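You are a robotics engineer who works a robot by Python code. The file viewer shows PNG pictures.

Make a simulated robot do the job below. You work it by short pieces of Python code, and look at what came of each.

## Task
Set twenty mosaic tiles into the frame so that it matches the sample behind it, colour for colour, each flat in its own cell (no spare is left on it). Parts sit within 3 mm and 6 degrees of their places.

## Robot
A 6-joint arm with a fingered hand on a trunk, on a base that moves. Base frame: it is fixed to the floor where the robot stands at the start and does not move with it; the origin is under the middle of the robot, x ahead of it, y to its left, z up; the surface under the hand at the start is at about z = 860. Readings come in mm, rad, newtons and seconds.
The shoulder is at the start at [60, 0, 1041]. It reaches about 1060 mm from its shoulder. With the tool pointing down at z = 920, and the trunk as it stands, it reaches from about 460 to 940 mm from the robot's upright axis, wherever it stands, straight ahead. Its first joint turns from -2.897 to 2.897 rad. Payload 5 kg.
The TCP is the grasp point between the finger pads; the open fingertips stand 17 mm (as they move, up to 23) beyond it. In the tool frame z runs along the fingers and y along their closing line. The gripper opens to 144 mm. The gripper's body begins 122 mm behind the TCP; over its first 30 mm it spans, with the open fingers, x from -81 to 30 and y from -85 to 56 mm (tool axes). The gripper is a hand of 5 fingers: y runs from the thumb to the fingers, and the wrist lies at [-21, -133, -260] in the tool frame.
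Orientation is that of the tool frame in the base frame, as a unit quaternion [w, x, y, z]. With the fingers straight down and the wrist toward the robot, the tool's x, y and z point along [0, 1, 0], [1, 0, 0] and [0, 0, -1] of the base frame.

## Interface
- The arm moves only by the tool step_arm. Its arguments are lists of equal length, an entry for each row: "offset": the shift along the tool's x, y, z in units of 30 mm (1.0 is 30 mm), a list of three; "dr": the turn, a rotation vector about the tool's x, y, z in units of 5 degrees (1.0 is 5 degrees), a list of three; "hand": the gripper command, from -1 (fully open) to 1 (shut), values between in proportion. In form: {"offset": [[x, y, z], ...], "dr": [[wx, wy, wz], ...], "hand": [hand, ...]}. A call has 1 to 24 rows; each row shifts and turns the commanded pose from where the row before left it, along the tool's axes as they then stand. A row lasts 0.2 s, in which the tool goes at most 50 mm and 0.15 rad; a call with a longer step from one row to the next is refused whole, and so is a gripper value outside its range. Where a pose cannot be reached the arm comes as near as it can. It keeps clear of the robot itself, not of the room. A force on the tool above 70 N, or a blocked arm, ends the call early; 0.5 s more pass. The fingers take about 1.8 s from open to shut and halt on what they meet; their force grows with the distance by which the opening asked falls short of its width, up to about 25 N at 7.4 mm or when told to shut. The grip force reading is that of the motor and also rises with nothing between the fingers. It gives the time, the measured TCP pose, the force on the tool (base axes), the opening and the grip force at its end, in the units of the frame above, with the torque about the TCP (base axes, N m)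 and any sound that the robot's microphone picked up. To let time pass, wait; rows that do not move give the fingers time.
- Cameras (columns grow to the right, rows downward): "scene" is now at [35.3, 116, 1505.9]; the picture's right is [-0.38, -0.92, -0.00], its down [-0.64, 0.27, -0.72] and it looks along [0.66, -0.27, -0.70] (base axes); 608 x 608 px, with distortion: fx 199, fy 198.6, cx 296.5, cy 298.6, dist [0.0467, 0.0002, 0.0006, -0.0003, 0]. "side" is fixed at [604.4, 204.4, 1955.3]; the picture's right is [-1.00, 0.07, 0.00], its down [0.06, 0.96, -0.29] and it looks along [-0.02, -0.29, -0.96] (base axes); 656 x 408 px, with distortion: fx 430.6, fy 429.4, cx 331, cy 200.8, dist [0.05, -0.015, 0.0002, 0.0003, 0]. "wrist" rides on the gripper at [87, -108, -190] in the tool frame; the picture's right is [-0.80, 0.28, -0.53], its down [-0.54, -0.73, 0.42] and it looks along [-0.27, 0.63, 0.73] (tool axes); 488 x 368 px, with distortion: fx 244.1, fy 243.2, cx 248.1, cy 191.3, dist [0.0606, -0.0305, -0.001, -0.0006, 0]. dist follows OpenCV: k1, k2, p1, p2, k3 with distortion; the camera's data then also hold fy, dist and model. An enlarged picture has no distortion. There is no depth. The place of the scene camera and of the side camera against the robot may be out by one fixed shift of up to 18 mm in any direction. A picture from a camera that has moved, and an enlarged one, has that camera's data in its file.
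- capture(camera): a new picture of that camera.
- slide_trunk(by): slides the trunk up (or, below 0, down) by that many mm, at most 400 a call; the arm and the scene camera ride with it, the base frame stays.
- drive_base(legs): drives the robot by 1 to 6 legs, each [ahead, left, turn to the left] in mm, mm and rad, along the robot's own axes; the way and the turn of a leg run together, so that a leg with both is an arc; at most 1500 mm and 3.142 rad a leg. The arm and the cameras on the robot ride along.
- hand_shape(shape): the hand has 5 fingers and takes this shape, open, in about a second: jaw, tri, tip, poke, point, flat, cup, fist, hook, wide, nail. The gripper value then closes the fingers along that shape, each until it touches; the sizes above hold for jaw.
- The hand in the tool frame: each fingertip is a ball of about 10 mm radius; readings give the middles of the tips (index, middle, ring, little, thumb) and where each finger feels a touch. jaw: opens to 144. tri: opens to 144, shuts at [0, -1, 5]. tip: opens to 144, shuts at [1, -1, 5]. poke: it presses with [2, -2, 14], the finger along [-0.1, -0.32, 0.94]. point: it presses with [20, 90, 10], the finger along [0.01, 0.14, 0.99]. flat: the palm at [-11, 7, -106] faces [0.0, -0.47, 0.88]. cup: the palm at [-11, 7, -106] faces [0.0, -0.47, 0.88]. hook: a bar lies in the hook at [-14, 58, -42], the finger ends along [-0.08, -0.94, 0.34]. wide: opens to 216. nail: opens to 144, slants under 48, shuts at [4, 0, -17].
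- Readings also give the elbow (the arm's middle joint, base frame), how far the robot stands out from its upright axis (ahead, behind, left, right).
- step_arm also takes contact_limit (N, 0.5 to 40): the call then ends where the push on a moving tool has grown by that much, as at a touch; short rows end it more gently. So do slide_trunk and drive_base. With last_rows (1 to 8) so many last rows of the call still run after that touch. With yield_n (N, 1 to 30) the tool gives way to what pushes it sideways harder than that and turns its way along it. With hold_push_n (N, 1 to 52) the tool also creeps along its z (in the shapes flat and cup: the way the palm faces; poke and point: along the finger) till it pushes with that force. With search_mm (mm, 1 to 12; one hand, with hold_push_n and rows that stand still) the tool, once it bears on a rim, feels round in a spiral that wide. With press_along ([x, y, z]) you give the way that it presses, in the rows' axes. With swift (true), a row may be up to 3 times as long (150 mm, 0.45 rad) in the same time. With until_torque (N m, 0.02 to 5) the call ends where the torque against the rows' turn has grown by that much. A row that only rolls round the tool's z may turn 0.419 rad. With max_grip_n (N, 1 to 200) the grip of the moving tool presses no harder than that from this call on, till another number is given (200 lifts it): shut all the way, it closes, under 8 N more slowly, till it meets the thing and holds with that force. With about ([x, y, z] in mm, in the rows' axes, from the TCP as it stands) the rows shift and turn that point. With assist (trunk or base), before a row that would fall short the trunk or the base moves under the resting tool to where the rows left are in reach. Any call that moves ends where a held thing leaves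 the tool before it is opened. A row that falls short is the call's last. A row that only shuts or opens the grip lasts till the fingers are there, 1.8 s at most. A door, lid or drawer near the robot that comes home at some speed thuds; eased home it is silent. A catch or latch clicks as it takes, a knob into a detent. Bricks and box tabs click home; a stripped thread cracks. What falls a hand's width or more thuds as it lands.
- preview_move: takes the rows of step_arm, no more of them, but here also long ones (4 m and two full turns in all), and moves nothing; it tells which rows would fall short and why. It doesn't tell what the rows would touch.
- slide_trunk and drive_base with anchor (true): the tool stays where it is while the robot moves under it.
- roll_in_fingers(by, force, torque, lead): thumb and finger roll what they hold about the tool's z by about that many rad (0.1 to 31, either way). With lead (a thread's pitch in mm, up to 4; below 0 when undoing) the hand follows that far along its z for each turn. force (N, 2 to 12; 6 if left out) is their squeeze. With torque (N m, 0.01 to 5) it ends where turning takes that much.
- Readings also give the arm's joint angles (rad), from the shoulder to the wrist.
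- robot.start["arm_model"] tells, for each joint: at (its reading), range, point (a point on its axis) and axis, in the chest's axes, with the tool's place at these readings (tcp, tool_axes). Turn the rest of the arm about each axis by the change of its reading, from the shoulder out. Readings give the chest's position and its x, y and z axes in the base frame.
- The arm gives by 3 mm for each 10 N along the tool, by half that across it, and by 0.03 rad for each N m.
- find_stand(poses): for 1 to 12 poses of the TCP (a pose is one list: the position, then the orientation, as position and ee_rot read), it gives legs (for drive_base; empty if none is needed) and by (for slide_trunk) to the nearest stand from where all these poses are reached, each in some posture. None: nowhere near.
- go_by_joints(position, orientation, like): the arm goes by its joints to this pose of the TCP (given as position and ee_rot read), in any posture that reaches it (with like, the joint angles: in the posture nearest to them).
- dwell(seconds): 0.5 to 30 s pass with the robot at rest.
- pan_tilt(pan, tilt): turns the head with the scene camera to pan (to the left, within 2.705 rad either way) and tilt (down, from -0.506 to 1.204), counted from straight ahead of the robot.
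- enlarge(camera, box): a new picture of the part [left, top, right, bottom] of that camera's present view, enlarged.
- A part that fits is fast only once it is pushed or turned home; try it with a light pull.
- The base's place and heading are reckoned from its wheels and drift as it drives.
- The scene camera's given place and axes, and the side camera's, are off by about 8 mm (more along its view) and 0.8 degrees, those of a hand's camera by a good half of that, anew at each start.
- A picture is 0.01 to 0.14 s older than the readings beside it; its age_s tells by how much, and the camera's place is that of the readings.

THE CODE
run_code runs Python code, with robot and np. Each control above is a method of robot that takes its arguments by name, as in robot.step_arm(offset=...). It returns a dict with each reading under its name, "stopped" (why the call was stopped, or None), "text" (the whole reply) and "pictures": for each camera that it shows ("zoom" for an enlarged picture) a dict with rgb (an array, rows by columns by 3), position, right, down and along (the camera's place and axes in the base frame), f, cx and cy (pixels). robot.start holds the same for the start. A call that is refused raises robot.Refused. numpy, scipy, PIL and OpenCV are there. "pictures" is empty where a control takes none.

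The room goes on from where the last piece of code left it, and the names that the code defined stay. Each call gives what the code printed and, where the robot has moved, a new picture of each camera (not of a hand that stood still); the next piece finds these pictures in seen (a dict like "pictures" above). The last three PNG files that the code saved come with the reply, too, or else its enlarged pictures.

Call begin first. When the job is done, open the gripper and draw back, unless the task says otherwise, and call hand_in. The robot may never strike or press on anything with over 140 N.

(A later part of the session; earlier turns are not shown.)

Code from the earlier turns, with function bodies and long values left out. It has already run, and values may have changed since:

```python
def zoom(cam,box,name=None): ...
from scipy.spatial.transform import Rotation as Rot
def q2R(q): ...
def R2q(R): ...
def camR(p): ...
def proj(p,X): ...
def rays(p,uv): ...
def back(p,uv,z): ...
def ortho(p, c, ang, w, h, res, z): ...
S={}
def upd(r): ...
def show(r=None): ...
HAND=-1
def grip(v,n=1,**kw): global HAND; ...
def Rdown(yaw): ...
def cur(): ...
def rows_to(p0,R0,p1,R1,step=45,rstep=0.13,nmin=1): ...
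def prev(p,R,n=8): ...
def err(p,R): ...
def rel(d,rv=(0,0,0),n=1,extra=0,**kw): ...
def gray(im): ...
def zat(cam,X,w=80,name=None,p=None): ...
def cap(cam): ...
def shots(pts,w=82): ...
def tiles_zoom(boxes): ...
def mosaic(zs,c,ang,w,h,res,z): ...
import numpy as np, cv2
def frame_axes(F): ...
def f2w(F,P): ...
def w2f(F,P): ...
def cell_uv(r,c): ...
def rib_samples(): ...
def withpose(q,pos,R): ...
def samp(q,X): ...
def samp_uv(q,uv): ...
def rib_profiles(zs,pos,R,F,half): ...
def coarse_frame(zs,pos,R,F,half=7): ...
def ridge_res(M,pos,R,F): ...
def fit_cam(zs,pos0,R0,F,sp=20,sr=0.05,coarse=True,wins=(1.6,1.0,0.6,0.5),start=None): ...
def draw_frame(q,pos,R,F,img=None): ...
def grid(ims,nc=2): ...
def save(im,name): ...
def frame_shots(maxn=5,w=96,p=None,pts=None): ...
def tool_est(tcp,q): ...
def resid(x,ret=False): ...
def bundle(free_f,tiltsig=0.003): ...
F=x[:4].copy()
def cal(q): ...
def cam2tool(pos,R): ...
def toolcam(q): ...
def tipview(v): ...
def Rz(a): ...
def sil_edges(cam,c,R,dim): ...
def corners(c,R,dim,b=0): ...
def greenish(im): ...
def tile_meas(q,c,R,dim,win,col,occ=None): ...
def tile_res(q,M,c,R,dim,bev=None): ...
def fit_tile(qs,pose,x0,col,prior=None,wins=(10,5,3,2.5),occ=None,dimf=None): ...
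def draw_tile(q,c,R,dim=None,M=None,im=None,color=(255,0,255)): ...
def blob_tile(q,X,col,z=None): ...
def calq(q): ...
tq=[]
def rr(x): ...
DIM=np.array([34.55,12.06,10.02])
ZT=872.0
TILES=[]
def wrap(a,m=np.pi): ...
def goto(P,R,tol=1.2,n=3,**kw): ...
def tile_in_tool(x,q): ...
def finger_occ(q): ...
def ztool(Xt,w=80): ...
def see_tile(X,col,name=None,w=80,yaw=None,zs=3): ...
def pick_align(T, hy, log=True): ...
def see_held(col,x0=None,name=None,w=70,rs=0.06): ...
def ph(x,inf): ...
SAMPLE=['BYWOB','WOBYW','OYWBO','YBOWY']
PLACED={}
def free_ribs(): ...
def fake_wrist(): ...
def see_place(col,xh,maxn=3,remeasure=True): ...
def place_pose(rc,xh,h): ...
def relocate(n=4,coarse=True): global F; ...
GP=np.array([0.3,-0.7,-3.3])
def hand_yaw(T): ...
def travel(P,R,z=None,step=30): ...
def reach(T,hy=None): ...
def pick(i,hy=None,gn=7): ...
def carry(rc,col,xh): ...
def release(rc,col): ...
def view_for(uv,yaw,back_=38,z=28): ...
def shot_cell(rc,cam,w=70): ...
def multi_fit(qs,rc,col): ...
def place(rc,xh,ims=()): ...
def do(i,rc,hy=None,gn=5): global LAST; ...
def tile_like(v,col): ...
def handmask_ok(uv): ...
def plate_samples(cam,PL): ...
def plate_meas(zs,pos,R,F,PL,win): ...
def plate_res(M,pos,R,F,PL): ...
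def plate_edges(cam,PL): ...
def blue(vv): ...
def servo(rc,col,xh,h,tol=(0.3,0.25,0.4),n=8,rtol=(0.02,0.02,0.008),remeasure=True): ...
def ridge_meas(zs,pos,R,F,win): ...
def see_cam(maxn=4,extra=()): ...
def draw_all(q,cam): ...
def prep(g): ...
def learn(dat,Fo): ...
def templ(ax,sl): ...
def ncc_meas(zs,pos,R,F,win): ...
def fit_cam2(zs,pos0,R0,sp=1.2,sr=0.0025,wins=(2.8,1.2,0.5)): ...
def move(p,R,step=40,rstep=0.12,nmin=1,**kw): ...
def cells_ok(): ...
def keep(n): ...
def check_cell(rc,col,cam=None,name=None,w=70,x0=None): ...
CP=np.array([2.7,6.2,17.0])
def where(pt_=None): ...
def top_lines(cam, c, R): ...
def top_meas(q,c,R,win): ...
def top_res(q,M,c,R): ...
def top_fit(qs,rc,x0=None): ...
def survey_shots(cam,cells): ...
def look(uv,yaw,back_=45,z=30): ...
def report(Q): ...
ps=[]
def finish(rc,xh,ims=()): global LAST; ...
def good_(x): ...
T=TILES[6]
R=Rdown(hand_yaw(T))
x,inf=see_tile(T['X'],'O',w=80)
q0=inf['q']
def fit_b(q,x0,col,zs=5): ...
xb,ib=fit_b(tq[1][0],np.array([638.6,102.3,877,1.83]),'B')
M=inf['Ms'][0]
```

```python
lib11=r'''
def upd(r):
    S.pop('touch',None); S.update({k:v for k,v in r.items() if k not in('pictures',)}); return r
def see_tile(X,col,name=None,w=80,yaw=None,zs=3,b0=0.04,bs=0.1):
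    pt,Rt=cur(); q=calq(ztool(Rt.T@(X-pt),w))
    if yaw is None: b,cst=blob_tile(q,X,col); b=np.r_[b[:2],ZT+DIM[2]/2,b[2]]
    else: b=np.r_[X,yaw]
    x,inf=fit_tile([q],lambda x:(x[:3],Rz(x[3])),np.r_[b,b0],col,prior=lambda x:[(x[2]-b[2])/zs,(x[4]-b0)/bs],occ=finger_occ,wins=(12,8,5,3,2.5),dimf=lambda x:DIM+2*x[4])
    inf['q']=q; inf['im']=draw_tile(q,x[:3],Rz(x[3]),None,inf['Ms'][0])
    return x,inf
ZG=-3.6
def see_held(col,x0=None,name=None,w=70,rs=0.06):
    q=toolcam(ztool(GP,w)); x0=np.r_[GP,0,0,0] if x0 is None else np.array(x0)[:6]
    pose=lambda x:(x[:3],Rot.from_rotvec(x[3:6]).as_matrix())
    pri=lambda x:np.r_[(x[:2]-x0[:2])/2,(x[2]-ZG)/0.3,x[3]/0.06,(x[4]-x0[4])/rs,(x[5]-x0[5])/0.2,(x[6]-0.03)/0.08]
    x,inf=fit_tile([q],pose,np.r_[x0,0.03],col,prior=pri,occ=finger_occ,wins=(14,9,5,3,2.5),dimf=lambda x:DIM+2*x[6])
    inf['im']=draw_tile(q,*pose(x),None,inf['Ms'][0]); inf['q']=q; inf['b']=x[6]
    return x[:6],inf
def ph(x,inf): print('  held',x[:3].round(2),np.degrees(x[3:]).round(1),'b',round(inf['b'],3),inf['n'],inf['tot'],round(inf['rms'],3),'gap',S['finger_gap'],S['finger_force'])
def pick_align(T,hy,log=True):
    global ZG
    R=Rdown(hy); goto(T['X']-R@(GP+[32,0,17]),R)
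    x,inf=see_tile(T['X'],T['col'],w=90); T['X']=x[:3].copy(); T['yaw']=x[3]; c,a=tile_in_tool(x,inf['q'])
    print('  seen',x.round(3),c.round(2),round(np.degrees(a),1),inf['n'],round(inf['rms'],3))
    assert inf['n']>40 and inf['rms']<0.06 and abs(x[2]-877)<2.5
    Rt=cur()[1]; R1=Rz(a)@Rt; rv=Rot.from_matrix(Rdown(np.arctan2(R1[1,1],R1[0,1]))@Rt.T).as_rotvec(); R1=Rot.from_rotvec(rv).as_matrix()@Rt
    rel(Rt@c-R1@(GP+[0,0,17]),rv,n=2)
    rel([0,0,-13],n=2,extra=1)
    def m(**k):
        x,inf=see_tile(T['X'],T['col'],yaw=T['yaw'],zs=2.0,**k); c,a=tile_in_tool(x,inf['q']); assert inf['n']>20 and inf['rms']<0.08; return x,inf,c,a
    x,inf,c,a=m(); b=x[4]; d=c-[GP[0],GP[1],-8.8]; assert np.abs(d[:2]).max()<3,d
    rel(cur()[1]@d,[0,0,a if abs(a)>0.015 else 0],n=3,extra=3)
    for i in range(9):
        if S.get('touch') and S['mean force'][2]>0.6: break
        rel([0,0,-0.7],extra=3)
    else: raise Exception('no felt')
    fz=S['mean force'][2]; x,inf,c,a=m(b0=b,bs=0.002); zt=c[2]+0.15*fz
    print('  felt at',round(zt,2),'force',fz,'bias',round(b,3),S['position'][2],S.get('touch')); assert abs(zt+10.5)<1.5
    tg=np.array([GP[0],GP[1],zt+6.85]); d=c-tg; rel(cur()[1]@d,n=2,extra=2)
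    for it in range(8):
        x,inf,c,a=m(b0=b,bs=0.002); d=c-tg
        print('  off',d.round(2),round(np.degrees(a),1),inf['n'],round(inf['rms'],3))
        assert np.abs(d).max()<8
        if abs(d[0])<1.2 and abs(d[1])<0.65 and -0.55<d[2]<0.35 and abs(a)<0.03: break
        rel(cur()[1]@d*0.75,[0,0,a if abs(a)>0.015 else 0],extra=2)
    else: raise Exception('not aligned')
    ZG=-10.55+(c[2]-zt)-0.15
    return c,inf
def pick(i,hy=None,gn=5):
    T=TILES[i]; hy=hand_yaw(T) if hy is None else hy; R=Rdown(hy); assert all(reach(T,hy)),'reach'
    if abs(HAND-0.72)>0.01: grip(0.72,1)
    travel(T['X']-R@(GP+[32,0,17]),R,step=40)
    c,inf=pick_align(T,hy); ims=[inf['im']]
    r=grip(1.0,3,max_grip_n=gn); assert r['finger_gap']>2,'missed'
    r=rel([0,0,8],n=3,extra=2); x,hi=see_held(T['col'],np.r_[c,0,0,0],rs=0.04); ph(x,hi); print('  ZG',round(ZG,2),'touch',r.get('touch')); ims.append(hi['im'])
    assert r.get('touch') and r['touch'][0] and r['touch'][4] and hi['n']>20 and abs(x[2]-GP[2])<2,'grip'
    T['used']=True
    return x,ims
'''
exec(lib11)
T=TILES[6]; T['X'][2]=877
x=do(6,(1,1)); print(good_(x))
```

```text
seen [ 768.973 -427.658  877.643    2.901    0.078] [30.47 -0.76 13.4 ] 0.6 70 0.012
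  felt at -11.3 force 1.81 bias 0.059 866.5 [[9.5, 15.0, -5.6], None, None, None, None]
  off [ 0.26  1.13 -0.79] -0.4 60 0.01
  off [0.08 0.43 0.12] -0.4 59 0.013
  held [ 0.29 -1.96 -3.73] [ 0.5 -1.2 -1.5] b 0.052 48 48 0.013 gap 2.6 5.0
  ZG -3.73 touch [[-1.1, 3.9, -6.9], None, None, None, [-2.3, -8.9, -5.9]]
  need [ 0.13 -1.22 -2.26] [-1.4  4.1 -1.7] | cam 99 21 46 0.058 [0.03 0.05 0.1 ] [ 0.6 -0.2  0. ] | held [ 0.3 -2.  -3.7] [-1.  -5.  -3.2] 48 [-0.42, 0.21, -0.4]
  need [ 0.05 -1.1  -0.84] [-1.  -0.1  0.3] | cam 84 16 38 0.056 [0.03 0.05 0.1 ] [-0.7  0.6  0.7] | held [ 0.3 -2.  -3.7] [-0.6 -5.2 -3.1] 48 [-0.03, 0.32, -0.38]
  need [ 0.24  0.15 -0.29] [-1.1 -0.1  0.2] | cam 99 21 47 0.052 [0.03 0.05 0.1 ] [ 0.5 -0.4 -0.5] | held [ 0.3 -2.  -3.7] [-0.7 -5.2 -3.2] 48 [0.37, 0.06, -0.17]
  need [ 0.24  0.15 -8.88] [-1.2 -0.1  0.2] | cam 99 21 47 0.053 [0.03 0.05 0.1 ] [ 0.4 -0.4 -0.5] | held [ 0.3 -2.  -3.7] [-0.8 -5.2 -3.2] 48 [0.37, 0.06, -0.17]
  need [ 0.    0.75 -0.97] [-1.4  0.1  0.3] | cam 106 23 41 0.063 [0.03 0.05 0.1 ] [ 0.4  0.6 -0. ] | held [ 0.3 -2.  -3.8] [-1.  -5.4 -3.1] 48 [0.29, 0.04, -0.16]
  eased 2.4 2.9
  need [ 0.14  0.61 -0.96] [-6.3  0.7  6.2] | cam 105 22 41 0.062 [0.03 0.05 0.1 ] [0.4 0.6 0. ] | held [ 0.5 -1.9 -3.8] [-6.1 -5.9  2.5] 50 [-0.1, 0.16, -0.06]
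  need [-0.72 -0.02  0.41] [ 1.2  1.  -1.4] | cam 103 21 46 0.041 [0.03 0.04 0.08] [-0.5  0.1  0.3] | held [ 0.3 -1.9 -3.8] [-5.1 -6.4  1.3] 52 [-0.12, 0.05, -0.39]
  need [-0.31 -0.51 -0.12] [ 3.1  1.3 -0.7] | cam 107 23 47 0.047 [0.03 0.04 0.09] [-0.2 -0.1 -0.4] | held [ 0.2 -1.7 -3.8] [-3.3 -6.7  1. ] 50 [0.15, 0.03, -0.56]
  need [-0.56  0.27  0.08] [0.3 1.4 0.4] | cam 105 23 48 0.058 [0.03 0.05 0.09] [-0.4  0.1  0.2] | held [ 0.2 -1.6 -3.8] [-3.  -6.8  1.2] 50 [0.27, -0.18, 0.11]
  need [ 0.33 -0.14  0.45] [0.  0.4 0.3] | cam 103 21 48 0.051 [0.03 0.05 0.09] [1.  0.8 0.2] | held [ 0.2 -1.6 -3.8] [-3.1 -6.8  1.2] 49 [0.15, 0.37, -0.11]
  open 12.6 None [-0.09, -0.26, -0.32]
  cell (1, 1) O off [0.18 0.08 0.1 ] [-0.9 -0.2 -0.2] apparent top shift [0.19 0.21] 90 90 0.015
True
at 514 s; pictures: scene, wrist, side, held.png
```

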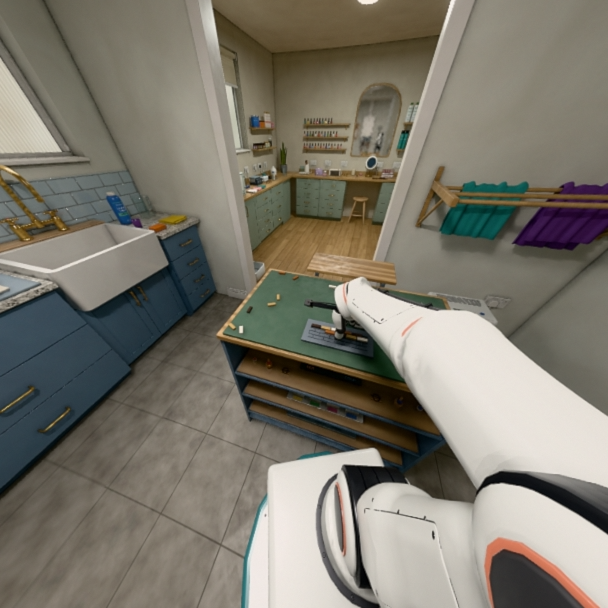

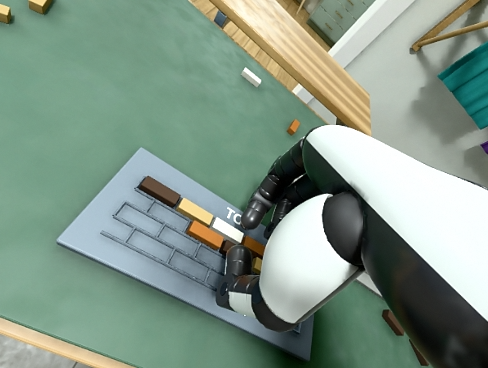

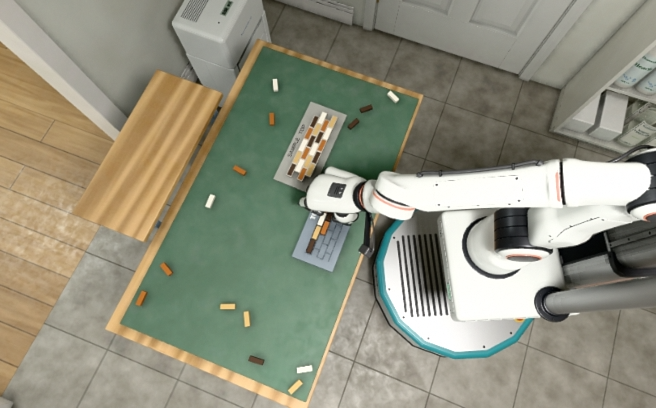

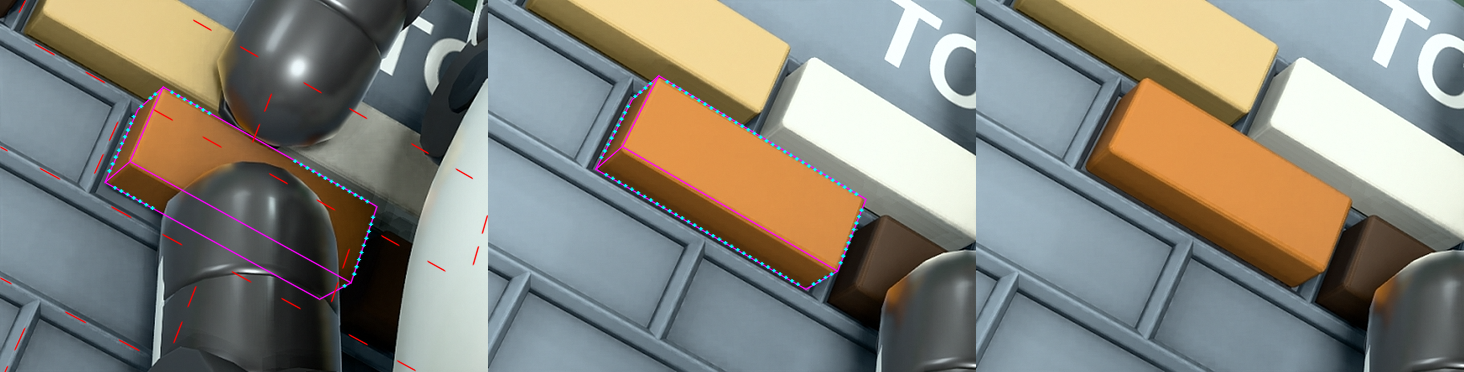

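```python
exec(lib11.replace('zt+6.85','zt+6.45'))
x=do(0,(1,0)); print(good_(x))
```

```text
seen [ 707.778 -486.267  877.719    1.614    0.015] [30.06  1.65 14.18] 1.8 70 0.016
  felt at -11.26 force 1.86 bias 0.008 866.6 [[9.3, 14.5, -6.0], None, None, None, None]
  off [ 0.91 -0.41 -1.22] 0.0 58 0.013
  off [-0.38  0.13 -0.47] 0.0 57 0.013
  held [-0.14 -1.24 -4.77] [-1.2 -1.5 -3.7] b 0.052 48 48 0.018 gap 4.5 4.8
  ZG -4.72 touch [[-0.1, 3.9, -6.5], None, None, None, [-3.0, -8.0, -6.7]]
  need [-0.81  1.77 -3.08] [-4.6  1.9 -4.4] | cam 55 10 21 0.05 [0.08 0.09 0.22] [ 0.1  0.4 -0.4] | held [-1.  -2.4 -4.6] [-6.2 -3.1 -8.1] 27 [0.06, -0.23, -0.2]
  need [-0.11  0.09  0.43] [ 2.9 -0.3 -1.4] | cam 50 11 18 0.055 [0.07 0.07 0.21] [-0.1 -0.5 -0.6] | held [-1.  -2.6 -4.6] [-3.  -3.  -9.4] 29 [-0.1, -0.07, 0.11]
  need [-0.02  0.71 -0.76] [-0.3 -0.7  0.1] | cam 51 12 18 0.056 [0.08 0.08 0.22] [ 0.6 -0.4  0.1] | held [-1.  -2.7 -4.7] [-3.2 -2.9 -9.4] 28 [-0.24, 0.1, 0.05]
  need [ 1.21 -1.59 -0.18] [ 7.1 18.   4.1] | cam 48 9 18 0.039 [0.08 0.07 0.22] [-0.  -1.  -0.4] | held [-0.5 -1.7 -4.6] [  2.5 -22.   -4.5] 45 [0.21, -0.19, -0.37]
  need [-0.06  1.44 -0.43] [-3.7  0.7  4.1] | cam 54 14 22 0.06 [0.05 0.06 0.11] [-0.3  0.4  1. ] | held [ 0.  -2.3 -4.6] [ -2.  -22.8  -1.2] 54 [-0.01, 0.07, -0.15]
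  need [0.23 0.24 0.64] [-0.2  1.2  0.2] | cam 66 17 23 0.056 [0.05 0.05 0.1 ] [ 0.1 -0.2  1. ] | held [-0.  -2.4 -4.6] [ -2.3 -22.9  -1.3] 54 [0.49, 0.21, 0.12]
  need [ 0.22  0.24 -7.56] [-0.2  1.2  0.2] | cam 66 17 23 0.054 [0.05 0.05 0.1 ] [ 0.1 -0.2  1. ] | held [-0.  -2.4 -4.6] [ -2.3 -22.9  -1.2] 52 [0.49, 0.21, 0.12]
  need [ 0.04 -0.5  -0.28] [-0.8  1.7  1.4] | cam 57 16 22 0.052 [0.04 0.05 0.1 ] [ 0.2 -0.2 -0.5] | held [-0.5 -2.1 -4.7] [ -3.1 -23.4  -0.2] 51 [0.46, -0.08, -0.13]
  eased 2.3 4.3
  need [-0.21 -0.78 -0.09] [ 3.4  2.1 -0.8] | cam 54 14 21 0.043 [0.04 0.05 0.1 ] [ 0.3 -0.2 -0.5] | held [-0.8 -1.8 -4.6] [  1.4 -23.9  -1.6] 52 [-0.23, -0.02, -0.28]
  need [-0.12  0.17 -0.24] [-0.   0.1 -0.5] | cam 54 13 22 0.072 [0.05 0.06 0.1 ] [ 0.1 -0.   0. ] | held [-0.8 -1.8 -4.6] [  1.5 -24.1  -1.8] 59 [-0.18, 0.07, -0.03]
  open 13.6 None [0.02, -0.11, -0.17]
  cell (1, 0) W off [ 0.33  0.63 -1.13] [-1.4 -1.2 -0.6] apparent top shift [-0.08  0.18] 84 84 0.05
True
at 553 s; pictures: scene, wrist, side, held.png
```

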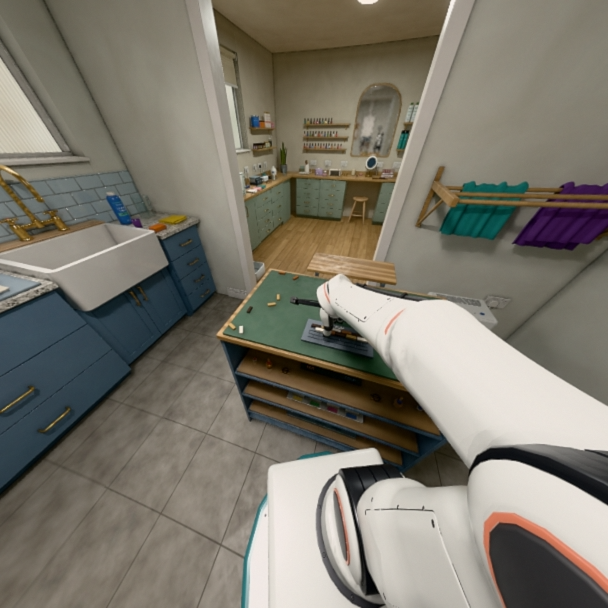

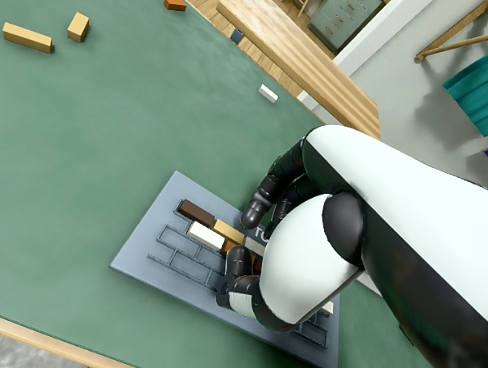

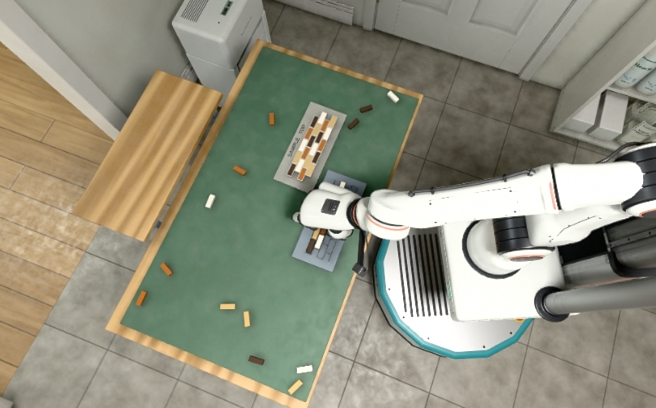

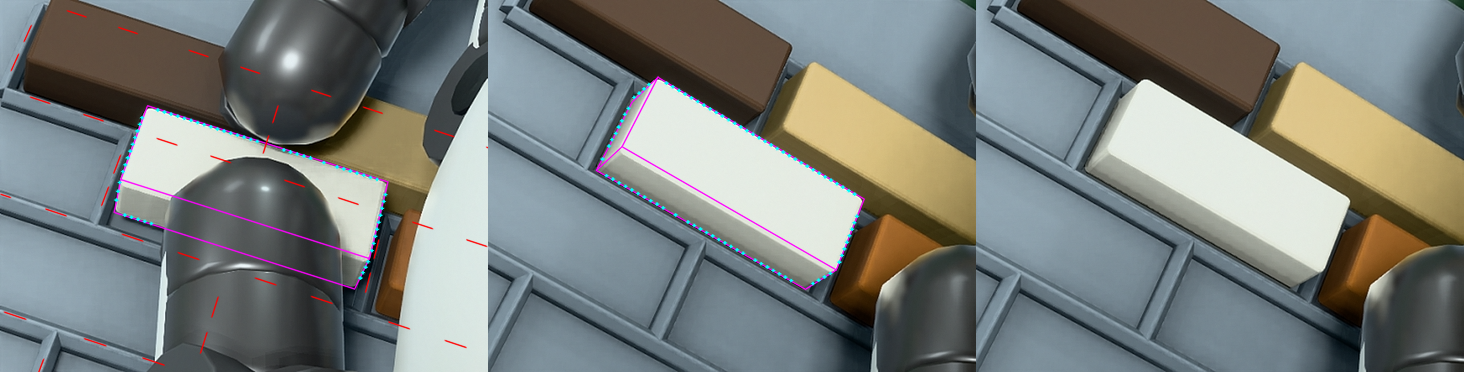

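```python
exec(lib11.replace('zt+6.85','zt+7.1'))
_servo=servo
def servo(rc,col,xh,h,tol=(0.3,0.25,0.4),n=8,rtol=(0.02,0.02,0.008),remeasure=True):
    global LAST
    for it in range(n):
        c,rv,xh,hi,inf,cam=see_place(col,xh,4); d=np.r_[cell_uv(*rc),h+DIM[2]/2]-c; LAST=xh
        print('  need',d.round(2),np.degrees(rv).round(1),'| cam',inf['n'],inf['nu'],inf['np'],round(inf['rms'],3),inf['d'].round(1),'| held',xh[:3].round(1),np.degrees(xh[3:]).round(1),hi['n'],hi['tot'],round(hi['rms'],2),S.get('mean force'))
        save(draw_frame(hi['q'],*cam,F,hi['im'].copy()),'held.png')
        assert inf['n']>20 and inf['nu']>2 and inf['rms']<0.1 and np.abs(d).max()<17 and np.abs(inf['d']).max()<4 and hi['n']>20,'vision'
        assert np.abs(rv).max()<0.2 and np.abs(xh[3:]).max()<0.3,'tile turned in the pinch'
        if (np.abs(d)<tol).all() and (np.abs(rv)<rtol).all(): return True,xh,hi,inf,cam,d
        if it==n-1: break
        A=frame_axes(F); rv=np.where(np.abs(rv)>np.array(rtol)*0.6,rv,0); off=cur()[1]@xh[:3]
        g=np.where(np.abs(d)<1.5,0.75,1.0); dd=d*g
        if d[2]<-4: dd[2]=d[2]+0.6
        rel(A@dd-np.cross(A@rv,off),A@rv,n=3 if d[2]<-4 else 2,extra=3)
    return False,xh,hi,inf,cam,d
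x=do(8,(2,4)); keep('a.png'); assert good_(x)
x=do(17,(2,3)); print(good_(x))
```

```text
seen [ 810.758 -233.461  876.82     2.553    0.068] [32.67  1.34 13.47] -2.7 70 0.026
  felt at -10.05 force 1.66 bias 0.07 867.4 [[9.8, 14.3, -4.7], None, None, None, None]
  off [-0.57  0.34 -1.03] 0.1 57 0.036
  off [0.57 0.17 0.1 ] 0.2 56 0.032
  held [ 0.61 -0.81 -3.48] [-0.2 -1.5 -2. ] b 0.053 42 42 0.02 gap 4.0 4.8
  ZG -3.5 touch [[-1.9, 4.7, -6.9], None, None, None, [-3.3, -6.5, -6.7]]
  need [-1.35  0.96 -2.39] [-7.   1.9  0.7] | cam 97 20 31 0.071 [-0.  -0.6 -0.2] | held [ 0.8 -1.3 -3.6] [-7.  -3.4 -1.4] 52 52 0.02 [-0.28, -0.09, 0.14]
  need [-0.33  0.12 -0.08] [-1.7 -0.  -0. ] | cam 100 24 24 0.066 [ 0.5 -0.1  0.6] | held [ 0.9 -1.4 -3.7] [-8.6 -3.8 -1.2] 52 52 0.03 [0.19, 0.06, -0.01]
  need [-0.33  0.12 -8.72] [-1.6  0.   0. ] | cam 99 24 24 0.061 [ 0.5 -0.1  0.6] | held [ 0.9 -1.4 -3.7] [-8.5 -3.8 -1.2] 52 52 0.03 [0.19, 0.06, -0.01]
  need [ 0.52 -0.33 -0.39] [ 1.3 -0.1  1.3] | cam 91 21 31 0.051 [ 0.9 -0.4 -0.1] | held [ 1.  -1.2 -3.7] [-5.7 -3.7  0.2] 49 49 0.02 [0.18, -0.14, -0.3]
  eased 2.3 3.5
  need [ 0.31 -0.53 -0.63] [6.8 1.3 1.3] | cam 91 21 30 0.056 [ 0.7 -0.2 -0.2] | held [ 0.8 -1.  -3.6] [-0.1 -5.1  0.4] 49 49 0.02 [0.03, 0.14, 0.43]
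  need [0.28 0.99 0.81] [1.4 1.5 0.1] | cam 90 20 33 0.051 [-0.5 -0.3  0.5] | held [ 0.7 -0.9 -3.4] [ 1.1 -5.4  0.3] 49 49 0.02 [0.15, 0.31, -0.26]
  need [-0.59  0.29  0.27] [ 1.2  0.1 -0.1] | cam 98 23 24 0.068 [0.6 0.1 0.1] | held [ 0.7 -0.9 -3.4] [ 1.1 -5.4  0. ] 49 49 0.01 [-0.4, -0.05, -0.2]
  need [-0.08 -0.82 -0.38] [ 1.5 -0.  -0.1] | cam 95 21 31 0.066 [0.5 0.  0.2] | held [ 0.7 -0.9 -3.4] [ 1.4 -5.3 -0. ] 48 48 0.02 [0.17, 0.2, 0.22]
  need [0.03 0.09 0.24] [ 1.2  0.1 -0.1] | cam 94 21 31 0.066 [-0.5  0.2  0.4] | held [ 0.7 -0.9 -3.4] [ 1.1 -5.4 -0. ] 49 49 0.01 [-0.08, 0.42, -0.05]
  open 14.1 None [0.13, 0.0, -0.19]
  cell (2, 4) O off [-0.33 -0.16  0.64] [-0.6  0.   0. ] apparent top shift [-0.16  0.22] 90 90 0.017
  seen [ 459.437 -396.935  876.216   -2.829    0.029] [32.05  2.81 13.77] -3.7 70 0.012
  felt at -10.8 force 1.58 bias 0.027 867.0 [[9.0, 15.0, -6.4], None, None, None, None]
  off [ 0.83  0.42 -0.33] 0.0 59 0.02
  held [ 1.21 -1.32 -3.93] [-2.4 -0.5 -2.1] b 0.013 51 51 0.016 gap 4.6 5.3
  ZG -3.93 touch [[-1.2, 5.0, -7.9], None, None, None, [-2.6, -8.3, -7.1]]
  need [ 0.67 -0.07 -1.55] [3.8 7.2 5.2] | cam 85 20 36 0.055 [-0.7  0.1 -0.4] | held [ 1.6 -1.2 -3.8] [ 0.9 -7.7  3.1] 33 33 0.03 [0.25, 0.11, 0.05]
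  need [-1.    0.12 -0.21] [-1.9  0.9 -4.3] | cam 110 22 36 0.065 [ 0.6 -0.1 -0.4] | held [ 1.  -1.4 -3.8] [-0.6 -8.6 -1.2] 40 40 0.02 [0.3, 0.07, -0.36]
  need [-0.37  0.51 -0.7 ] [-1.5  0.8 -2. ] | cam 107 22 35 0.073 [ 0.1 -0.6 -0.3] | held [ 0.7 -1.5 -3.8] [-2.  -8.5 -3.2] 43 43 0.03 [0.06, -0.12, 0.09]
  need [-0.16 -0.32  0.35] [-1.4  0.2 -2.6] | cam 102 21 34 0.063 [0.4 0.2 0.1] | held [ 0.8 -1.6 -3.8] [-1.7 -8.  -5.6] 41 41 0.03 [0.25, -0.12, -0.08]
  need [-0.41 -0.19  0.24] [-1.5  0.   0. ] | cam 102 20 36 0.08 [ 0.3 -0.1 -0.9] | held [ 0.8 -1.6 -3.8] [-1.8 -7.8 -5.8] 43 43 0.03 [-0.24, -0.19, -0.11]
  need [-0.4  -0.19 -8.24] [-1.   0.6  0.3] | cam 102 20 36 0.081 [ 0.3 -0.1 -0.9] | held [ 0.8 -1.6 -3.8] [-1.4 -8.4 -5.5] 44 44 0.05 [-0.24, -0.19, -0.11]
  need [ 0.79 -0.23 -0.73] [1.7 0.5 6.2] | cam 101 20 34 0.081 [ 0.5  0.5 -0.3] | held [ 1.2 -1.2 -3.9] [ 0.9 -8.5  0.7] 24 24 0.02 [-0.01, -0.05, -0.36]
  need [ 0.59 -0.42 -0.94] [2.4 1.2 3.5] | cam 101 21 34 0.058 [0.6 0.6 0.4] | held [ 1.5 -1.  -3.8] [ 1.4 -8.9  4.1] 28 28 0.02 [-0.26, 0.03, 0.0]
  need [ 0.12 -0.36  0.24] [ 0.3  2.  -0.5] | cam 103 20 34 0.088 [ 0.6 -0.   0.2] | held [ 1.4 -1.  -3.8] [ 2.  -9.9  3.6] 32 33 0.03 [0.28, 0.35, -0.27]
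  eased 1.8 4.8
  need [-0.66  0.17  0.38] [-1.2  0.7 -7.7] | cam 99 20 34 0.076 [ 0.6 -0.1  0.2] | held [ 0.7 -1.5 -3.8] [ 0.9 -8.6 -3.8] 42 42 0.08 [-0.03, 0.04, -0.13]
  need [-1.42  0.67  0.4 ] [-0.9  1.9 -0. ] | cam 91 16 34 0.078 [-0.6  0.1 -0.1] | held [ 0.7 -1.6 -3.8] [ 1.  -9.4 -3.6] 46 46 0.01 [-0.17, -0.39, 0.01]
  need [ 0.6  -0.35  0.82] [-0.8 -0.2  3. ] | cam 103 20 33 0.076 [-0.1  0.1  0.5] | held [ 1.  -1.5 -3.8] [ 1.1 -9.3 -0.5] 46 46 0.02 [-0.02, -0.16, -0.46]
  need [ 0.35 -0.38 -0.73] [-1.7 -0.2  0.2] | cam 103 20 34 0.068 [0.  0.5 0.1] | held [ 1.  -1.4 -3.8] [ 0.1 -9.8 -0.7] 41 41 0.04 [0.12, 0.07, -0.02]
  need [-0.35  0.07 -0.2 ] [0.7 0.2 0.4] | cam 102 19 34 0.072 [-0.1 -0.5 -0.2] | held [ 1.  -1.5 -3.9] [ 0.8 -9.6 -0.4] 46 46 0.03 [-0.11, -0.25, -0.53]
  open 13.7 None [-0.05, 0.21, -0.03]
  cell (2, 3) B off [1.72 0.33 1.13] [-1.1 -5.2  1.8] apparent top shift [1.55 0.98] 71 71 0.047
False
at 627 s; pictures: scene, wrist, side, a.png, held.png
```

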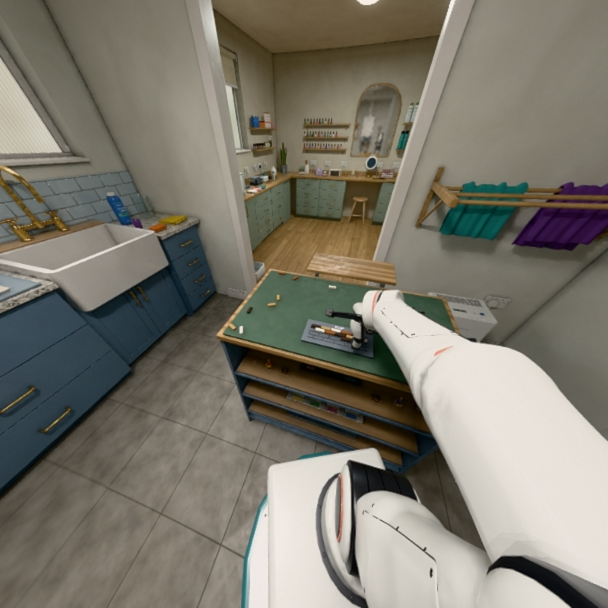

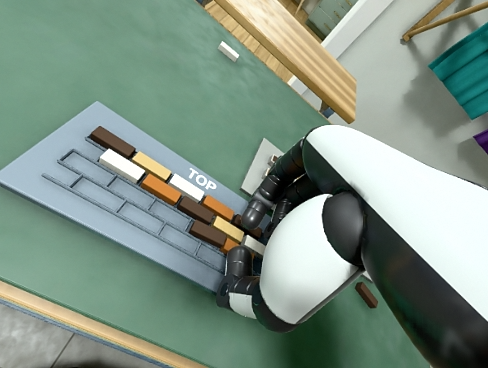

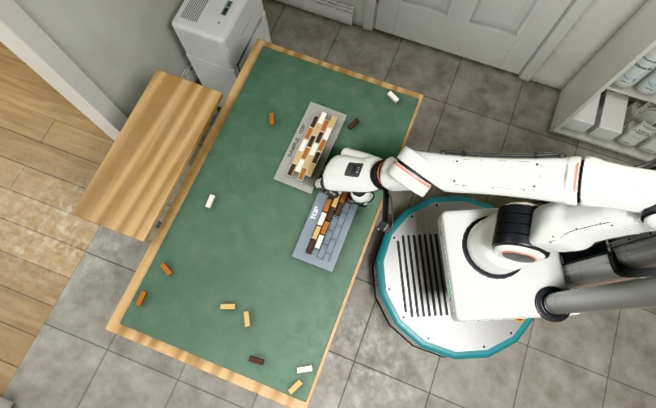

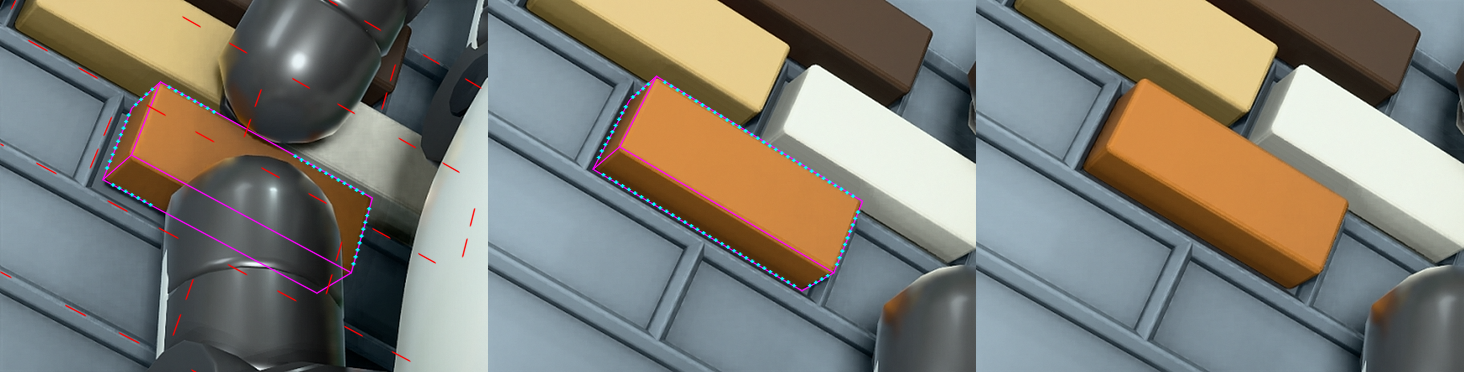

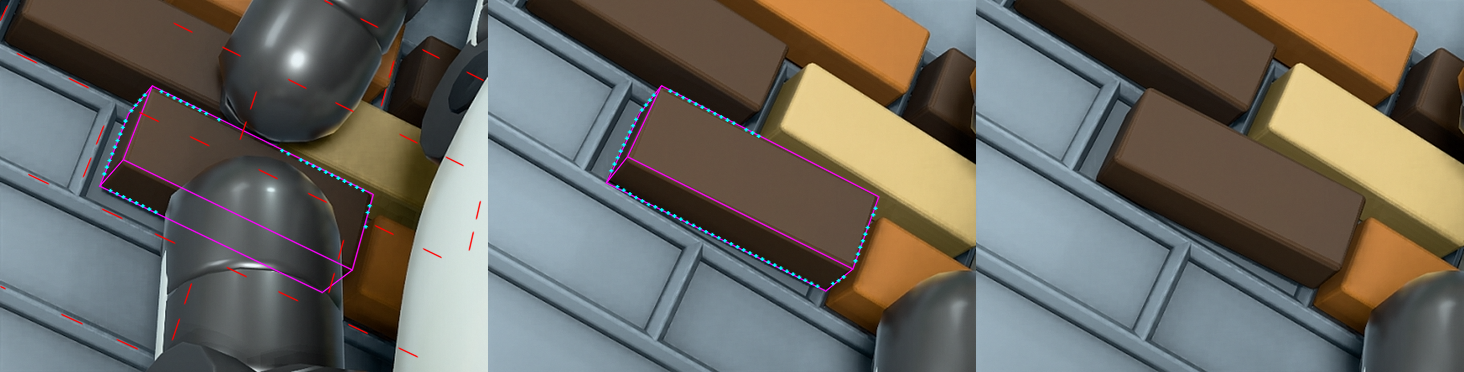

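```python
def nudge(rc,x,dirn,steps=5,at=(5,0.2)):
    A=frame_axes(F); R=Rdown(F[2]); col=PLACED[rc]
    move(np.r_[cur()[0][:2],F[3]+70],R); upd(robot.hand_shape(shape='poke')); grip(-1,2)
    CP=np.array([6.0,5.2,15.8]); tgt=np.r_[cell_uv(*rc)+at,7.2+max(0,x[2])+0.5]
    P=f2w(F,tgt+[0,0,7])[0]-R@CP; move(np.r_[P[:2],F[3]+70],R); goto(P,R,step=15); grip(HAND,2)
    for k in (3.5,2.5):
        w=where(CP); rel(A@(tgt+[0,0,k]-w),extra=2)
    print('  over',(where(CP)-tgt).round(2))
    for i in range(12):
        r=rel([0,0,-0.7],extra=3)
        if r['mean force'][2]>1.2: break
    print('  touch',r['mean force'],r.get('touch') and r['touch'][0],(where(CP)-tgt).round(2)); ims=[]
    for i in range(steps):
        fz=S['mean force'][2]
        r=rel(A@np.r_[0.8*np.array(dirn),-0.6 if fz<2 else 0],extra=3); f=A.T@np.array(r['mean force']); print('  ',f.round(2),r.get('touch') and r['touch'][0])
        if -f[:2]@np.array(dirn)>1.5: break
    print('  end',(where(CP)-tgt).round(2))
    rel([0,0,15],n=3); rel([0,0,35],n=2); upd(robot.hand_shape(shape='nail')); grip(0.72,2)
    P=f2w(F,[[*cell_uv(*rc),22]])[0]-R@[32,0,0]; move(P,R); grip(HAND,2)
    x,ci=check_cell(rc,col); save(grid([ci['im'],ci['q']['rgb']]),'held.png'); return np.r_[x,ci['ap']]
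x=nudge((2,3),x,(-1,-0.12),at=(3,0.3)); print(good_(x))
```

```text
cam 85 0.07 [ 0.   0.3 -0.1]
  cam 84 0.064 [-0.1  0.4  0.1]
  cam 86 0.081 [-0.1  0.1  0.1]
  over [ 0.24 -0.43  3.03]
  cam 88 0.087 [-0.4  0.5 -0.1]
  touch [0.01, 0.35, 2.42] [6.3, 5.1, 16.2] [-0.15 -0.14 -0.  ]
   [-0.39 -0.15  2.63] [6.8, 6.7, 15.6]
   [-0.17 -0.78  2.59] [6.6, 6.5, 16.4]
   [-0.42  0.05  2.35] [7.0, 6.8, 15.9]
   [0.19 0.47 2.8 ] [7.0, 6.2, 15.2]
   [-0.21  0.57  2.83] [6.8, 5.7, 14.3]
  cam 88 0.08 [-0.5  0.8  0.9]
  end [-2.73 -1.   -0.93]
  cell (2, 3) B off [1.53 0.47 1.03] [-2.  -5.8  1.2] apparent top shift [1.26 1.14] 69 69 0.051
False
at 653 s; pictures: scene, wrist, side, held.png
```

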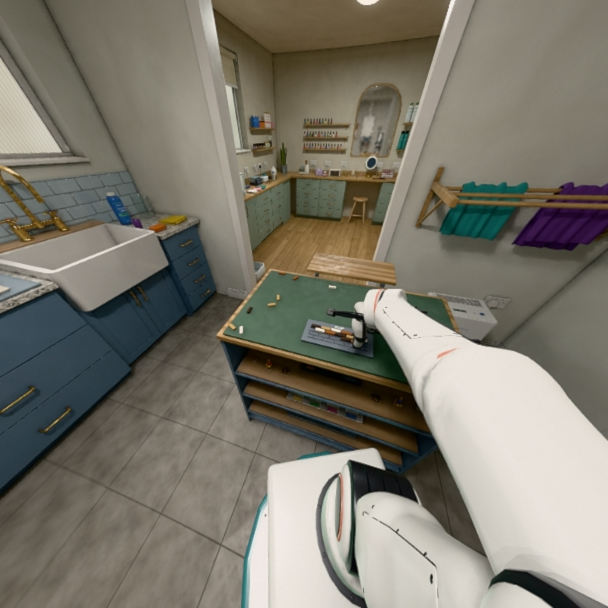

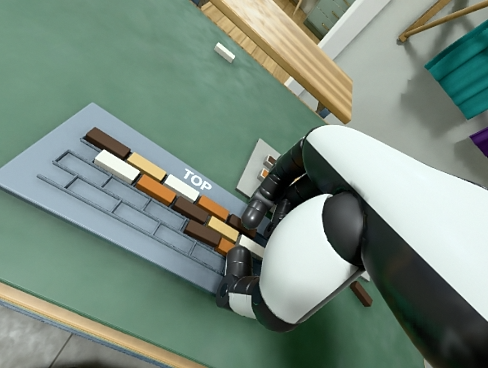

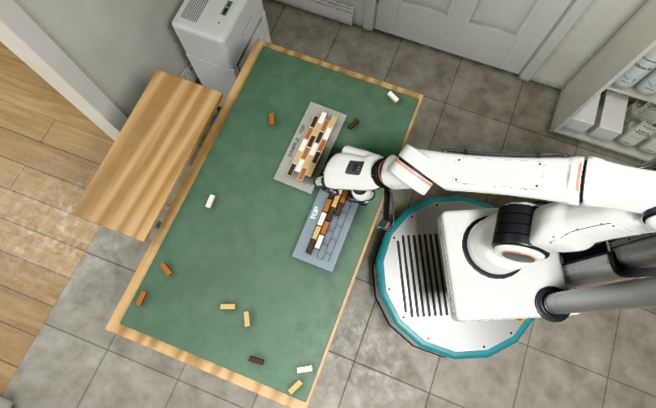

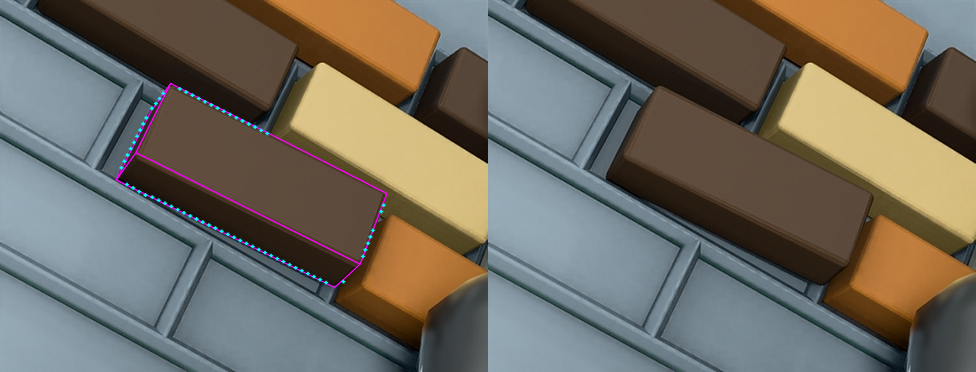

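```python
def push_end(rc,start,dirn,dist,hz=8.3):
    A=frame_axes(F); R=Rdown(F[2]); col=PLACED[rc]
    move(np.r_[cur()[0][:2],F[3]+70],R); upd(robot.hand_shape(shape='poke')); grip(-1,2)
    CP=np.array([7.0,6.0,15.9]); tgt=np.r_[cell_uv(*rc)+start,hz]
    P=f2w(F,tgt+[0,0,8])[0]-R@CP; move(np.r_[P[:2],F[3]+70],R); goto(P,R,step=15); grip(HAND,2)
    w=where(CP); rel(A@(tgt+[0,0,3]-w),extra=2)
    for k in range(6):
        w=where(CP); d=tgt-w; print('  need',d.round(2),S['mean force'])
        if np.abs(d[:2]).max()<0.9 and abs(d[2])<0.4: break
        rel(A@d*0.75,extra=3)
    n=int(np.ceil(dist/1.5))
    for i in range(n):
        d=tgt+np.r_[np.array(dirn)*dist*(i+1)/n,0]-w; d[2]*=0.6
        r=rel(A@d,extra=3); f=A.T@np.array(r['mean force']); w=where(CP); print('  ',(w-tgt).round(2),f.round(2),r.get('touch') and r['touch'][0])
        if np.linalg.norm(f)>2.5: break
    rel([0,0,15],n=3); rel([0,0,35],n=2); upd(robot.hand_shape(shape='nail')); grip(0.72,2)
    P=f2w(F,[[*cell_uv(*rc),22]])[0]-R@[32,0,0]; move(P,R); grip(HAND,2)
    x,ci=check_cell(rc,col); save(grid([ci['im'],ci['q']['rgb']]),'held.png'); return np.r_[x,ci['ap']]
def where(pt_=None):
    pos,Rc,inf=see_cam(3); pt,Rt=cam2tool(pos,Rc); assert inf['n']>25 and inf['rms']<0.12; return w2f(F,pt+Rt@(CP if pt_ is None else pt_))[0]
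x=push_end((2,3),(22.5,0.8),(-1,0),9); print(good_(x))
```

```text
need [-0.07  0.18 -2.65] [-0.2, 0.24, -0.49]
  need [ 0.25  0.18 -0.56] [-0.12, -0.07, -0.09]
  need [ 0.23  0.13 -0.62] [0.18, 0.12, -0.28]
  need [-0.47 -0.12 -0.37] [-0.21, 0.13, 0.02]
   [-1.66 -0.41  0.05] [ 0.01  0.08 -0.07] None
   [-3.13  0.33  0.78] [-0.32  0.23 -0.02] None
   [-4.32  0.07 -0.74] [ 0.06 -0.15  0.15] None
   [-5.86  0.94 -0.19] [-0.25 -0.05  0.21] None
   [-6.76 -0.45 -0.17] [0.16 0.12 0.5 ] None
   [-9.22  0.04 -0.44] [-0.27  0.24  0.22] None
  cell (2, 3) B off [-0.2   0.13 -0.25] [-1.1  0.7 -0.4] apparent top shift [-0.2  0.1] 72 72 0.041
True
at 675 s; pictures: scene, wrist, side, held.png
```

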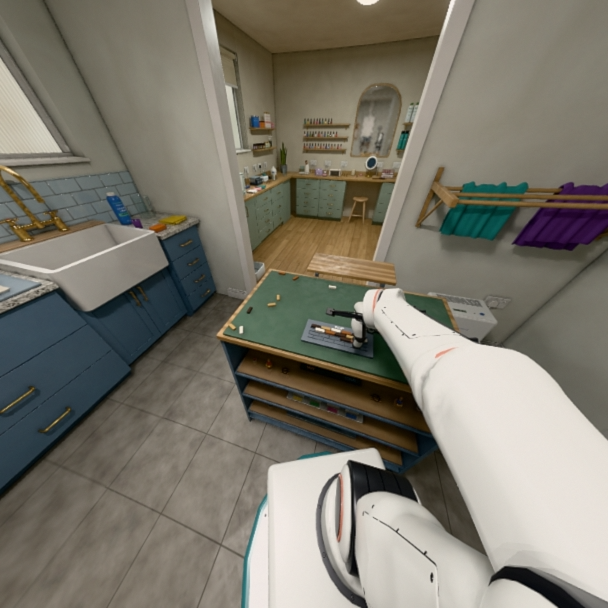

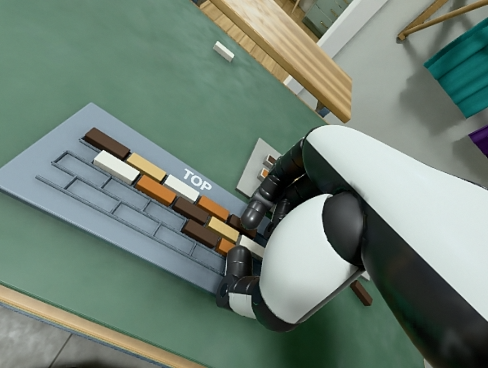

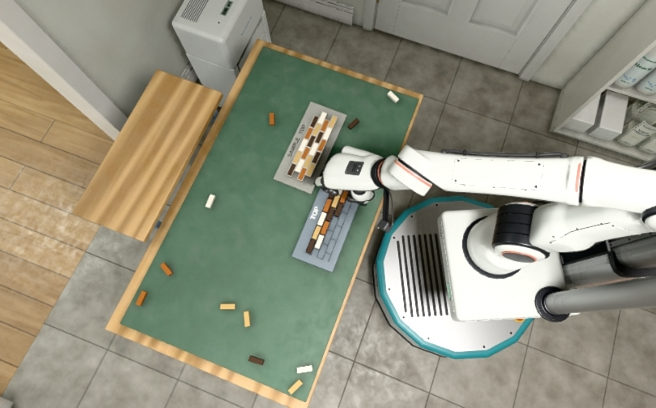

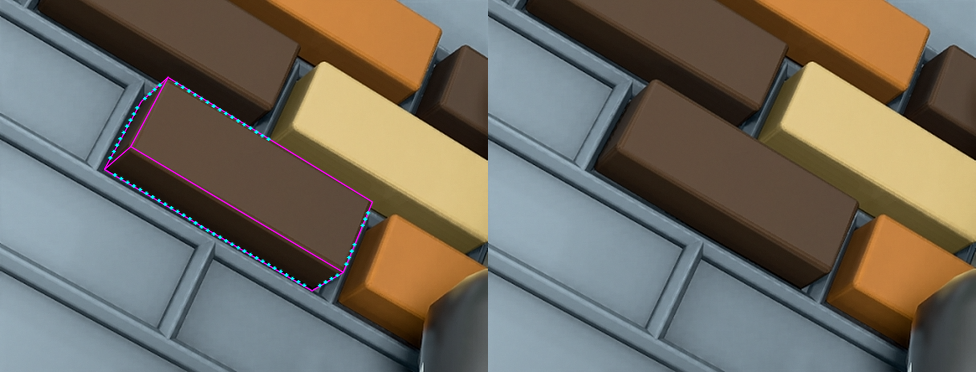

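```python
AIM=np.array([-0.5,-0.1])
def servo(rc,col,xh,h,tol=(0.3,0.25,0.4),n=8,rtol=(0.02,0.02,0.008),remeasure=True):
    global LAST
    for it in range(n):
        c,rv,xh,hi,inf,cam=see_place(col,xh,4); d=np.r_[cell_uv(*rc)+AIM,h+DIM[2]/2]-c; LAST=xh
        print('  need',d.round(2),np.degrees(rv).round(1),'| cam',inf['n'],inf['nu'],inf['np'],round(inf['rms'],3),inf['d'].round(1),'| held',xh[:3].round(1),np.degrees(xh[3:]).round(1),hi['n'],hi['tot'],round(hi['rms'],2),S.get('mean force'))
        save(draw_frame(hi['q'],*cam,F,hi['im'].copy()),'held.png')
        assert inf['n']>20 and inf['nu']>2 and inf['rms']<0.11 and np.abs(d).max()<17 and np.abs(inf['d']).max()<4 and hi['n']>20,'vision'
        assert np.abs(rv).max()<0.2 and np.abs(xh[3:]).max()<0.3,'tile turned in the pinch'
        if (np.abs(d)<tol).all() and (np.abs(rv)<rtol).all(): return True,xh,hi,inf,cam,d
        if it==n-1: break
        A=frame_axes(F); rv=np.where(np.abs(rv)>np.array(rtol)*0.6,rv,0); off=cur()[1]@xh[:3]
        g=np.where(np.abs(d)<1.5,0.75,1.0); dd=d*g
        if d[2]<-4: dd[2]=d[2]+0.6
        rel(A@dd-np.cross(A@rv,off),A@rv,n=3 if d[2]<-4 else 2,extra=3)
    return False,xh,hi,inf,cam,d
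x=do(3,(2,2)); keep('a.png'); assert good_(x)
x=do(13,(2,1)); print(good_(x))
```

```text
seen [ 886.236 -151.728  877.165    1.189    0.03 ] [32.29 -1.01 13.45] -0.9 70 0.009
  felt at -11.17 force 1.59 bias 0.018 865.6 [[9.1, 14.8, -5.9], None, None, None, None]
  off [-0.44  0.08 -0.8 ] 0.2 55 0.01
  off [-0.47 -0.02 -0.63] 0.2 54 0.011
  off [ 0.36 -0.13  0.61] 0.1 55 0.009
  off [ 0.27 -0.04 -0.68] 0.1 55 0.009
  off [-0.07 -0.9   0.07] 0.2 55 0.011
  off [0.03 0.19 0.19] 0.2 55 0.009
  held [ 0.07 -1.02 -3.49] [-4.4 -1.4 -0.6] b 0.037 43 43 0.015 gap 4.1 4.9
  ZG -3.41 touch [[-1.8, 3.5, -6.9], None, None, None, [-1.6, -7.9, -7.0]]
  need [-1.59  1.27 -3.  ] [ 4.7  4.7 -0.2] | cam 110 29 36 0.042 [-1.1 -0.   0. ] | held [-0.2 -0.9 -3.4] [ 0.2 -6.2 -0.5] 39 39 0.01 [0.33, -0.03, -0.39]
  need [ 0.09  0.03 -0.29] [ 0.8  0.5 -0.7] | cam 91 18 44 0.042 [-0.1 -0.2  0.1] | held [-0.2 -0.9 -3.4] [ 0.7 -6.6 -0.4] 48 48 0.01 [0.2, -0.05, -0.12]
  need [ 0.09  0.03 -9.16] [ 0.8  0.5 -0.6] | cam 91 18 44 0.041 [-0.1 -0.2  0.1] | held [-0.2 -0.9 -3.4] [ 0.7 -6.6 -0.4] 48 48 0.01 [0.2, -0.05, -0.12]
  need [-0.21  0.98 -0.29] [ 1.   0.7 -0.5] | cam 93 20 42 0.07 [0.  0.1 0.1] | held [-0.2 -0.8 -3.4] [ 0.9 -6.8 -0.3] 48 48 0.01 [0.2, -0.12, -0.06]
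  eased 2.2 4.5
  need [-0.24  1.22 -0.38] [-3.   1.3 -2.7] | cam 91 20 42 0.062 [0.  0.1 0.1] | held [-0.3 -1.1 -3.5] [-3.  -7.4 -2.7] 54 54 0.01 [0.04, -0.15, -0.12]
  need [0.42 0.03 0.19] [-0.4  1.5  0.3] | cam 88 16 43 0.058 [-0.7 -1.  -0.1] | held [-0.3 -1.1 -3.5] [-3.1 -7.6 -2.7] 55 55 0.01 [-0.22, -0.3, -0.03]
  open 13.8 None [0.15, -0.11, -0.25]
  cell (2, 2) W off [-0.07  0.23 -0.38] [1.8 0.3 0.1] apparent top shift [-0.14 -0.12] 88 88 0.026
  seen [838.817 117.339 876.959   3.078   0.071] [32.91  1.79 13.29] -1.3 70 0.026
  felt at -10.24 force 0.96 bias 0.082 866.4 [[8.7, 13.6, -5.8], None, None, None, None]
  off [ 0.38 -0.86 -0.92] -0.0 53 0.012
  off [ 0.12 -0.11 -0.03] -0.0 55 0.013
  held [ 0.5  -2.26 -3.62] [ 2.4 -0.9 -4.7] b 0.059 43 43 0.017 gap 2.9 5.4
  ZG -3.63 touch [[-0.7, 4.7, -6.0], None, None, None, [-2.7, -7.4, -6.8]]
  need [-0.95 -0.79 -2.42] [ 0.5 10.8  3.9] | cam 71 19 22 0.047 [-0.4  0.2  0.3] | held [ 0.6 -2.2 -3.4] [  2.2 -11.6  -1.3] 49 49 0.03 [-0.43, -0.07, -0.21]
  need [ 0.14  0.2  -0.21] [0.7 0.5 0. ] | cam 101 20 47 0.041 [-0.1 -0.1  0.3] | held [ 0.6 -2.2 -3.4] [  2.8 -12.2  -1.1] 51 51 0.03 [-0.09, 0.1, -0.27]
  need [ 0.14  0.2  -9.14] [0.7 0.6 0.1] | cam 100 20 47 0.041 [-0.1 -0.1  0.3] | held [ 0.7 -2.2 -3.4] [  2.7 -12.2  -1.1] 51 51 0.03 [-0.09, 0.1, -0.27]
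  need [ 0.5  -0.23 -0.78] [-0.3  0.5 -0.1] | cam 66 12 33 0.063 [-0.1 -0.6 -0.3] | held [ 0.7 -2.2 -3.4] [  1.7 -12.1  -1.3] 52 52 0.03 [0.28, 0.0, -0.22]
  eased 1.5 3.2
  need [ 0.33 -0.18 -0.77] [-2.2  1.9  0.6] | cam 67 12 33 0.053 [-0.1 -0.5 -0.4] | held [ 0.4 -2.3 -3.5] [ -0.3 -13.5  -0.9] 53 53 0.04 [0.11, -0.07, -0.19]
  need [ 0.11 -0.15  0.04] [-0.4 -0.3 -0.6] | cam 70 13 33 0.056 [ 0.3  0.6 -0. ] | held [ 0.4 -2.4 -3.5] [ -0.5 -13.5  -1.2] 53 53 0.03 [0.34, -0.02, -0.04]
  open 14.3 None [0.16, 0.08, -0.07]
  cell (2, 1) Y off [-0.25 -0.23  0.29] [-6.2 -0.9 -0.5] apparent top shift [-0.26  0.44] 91 91 0.052
True
at 748 s; pictures: scene, wrist, side, a.png, held.png
```

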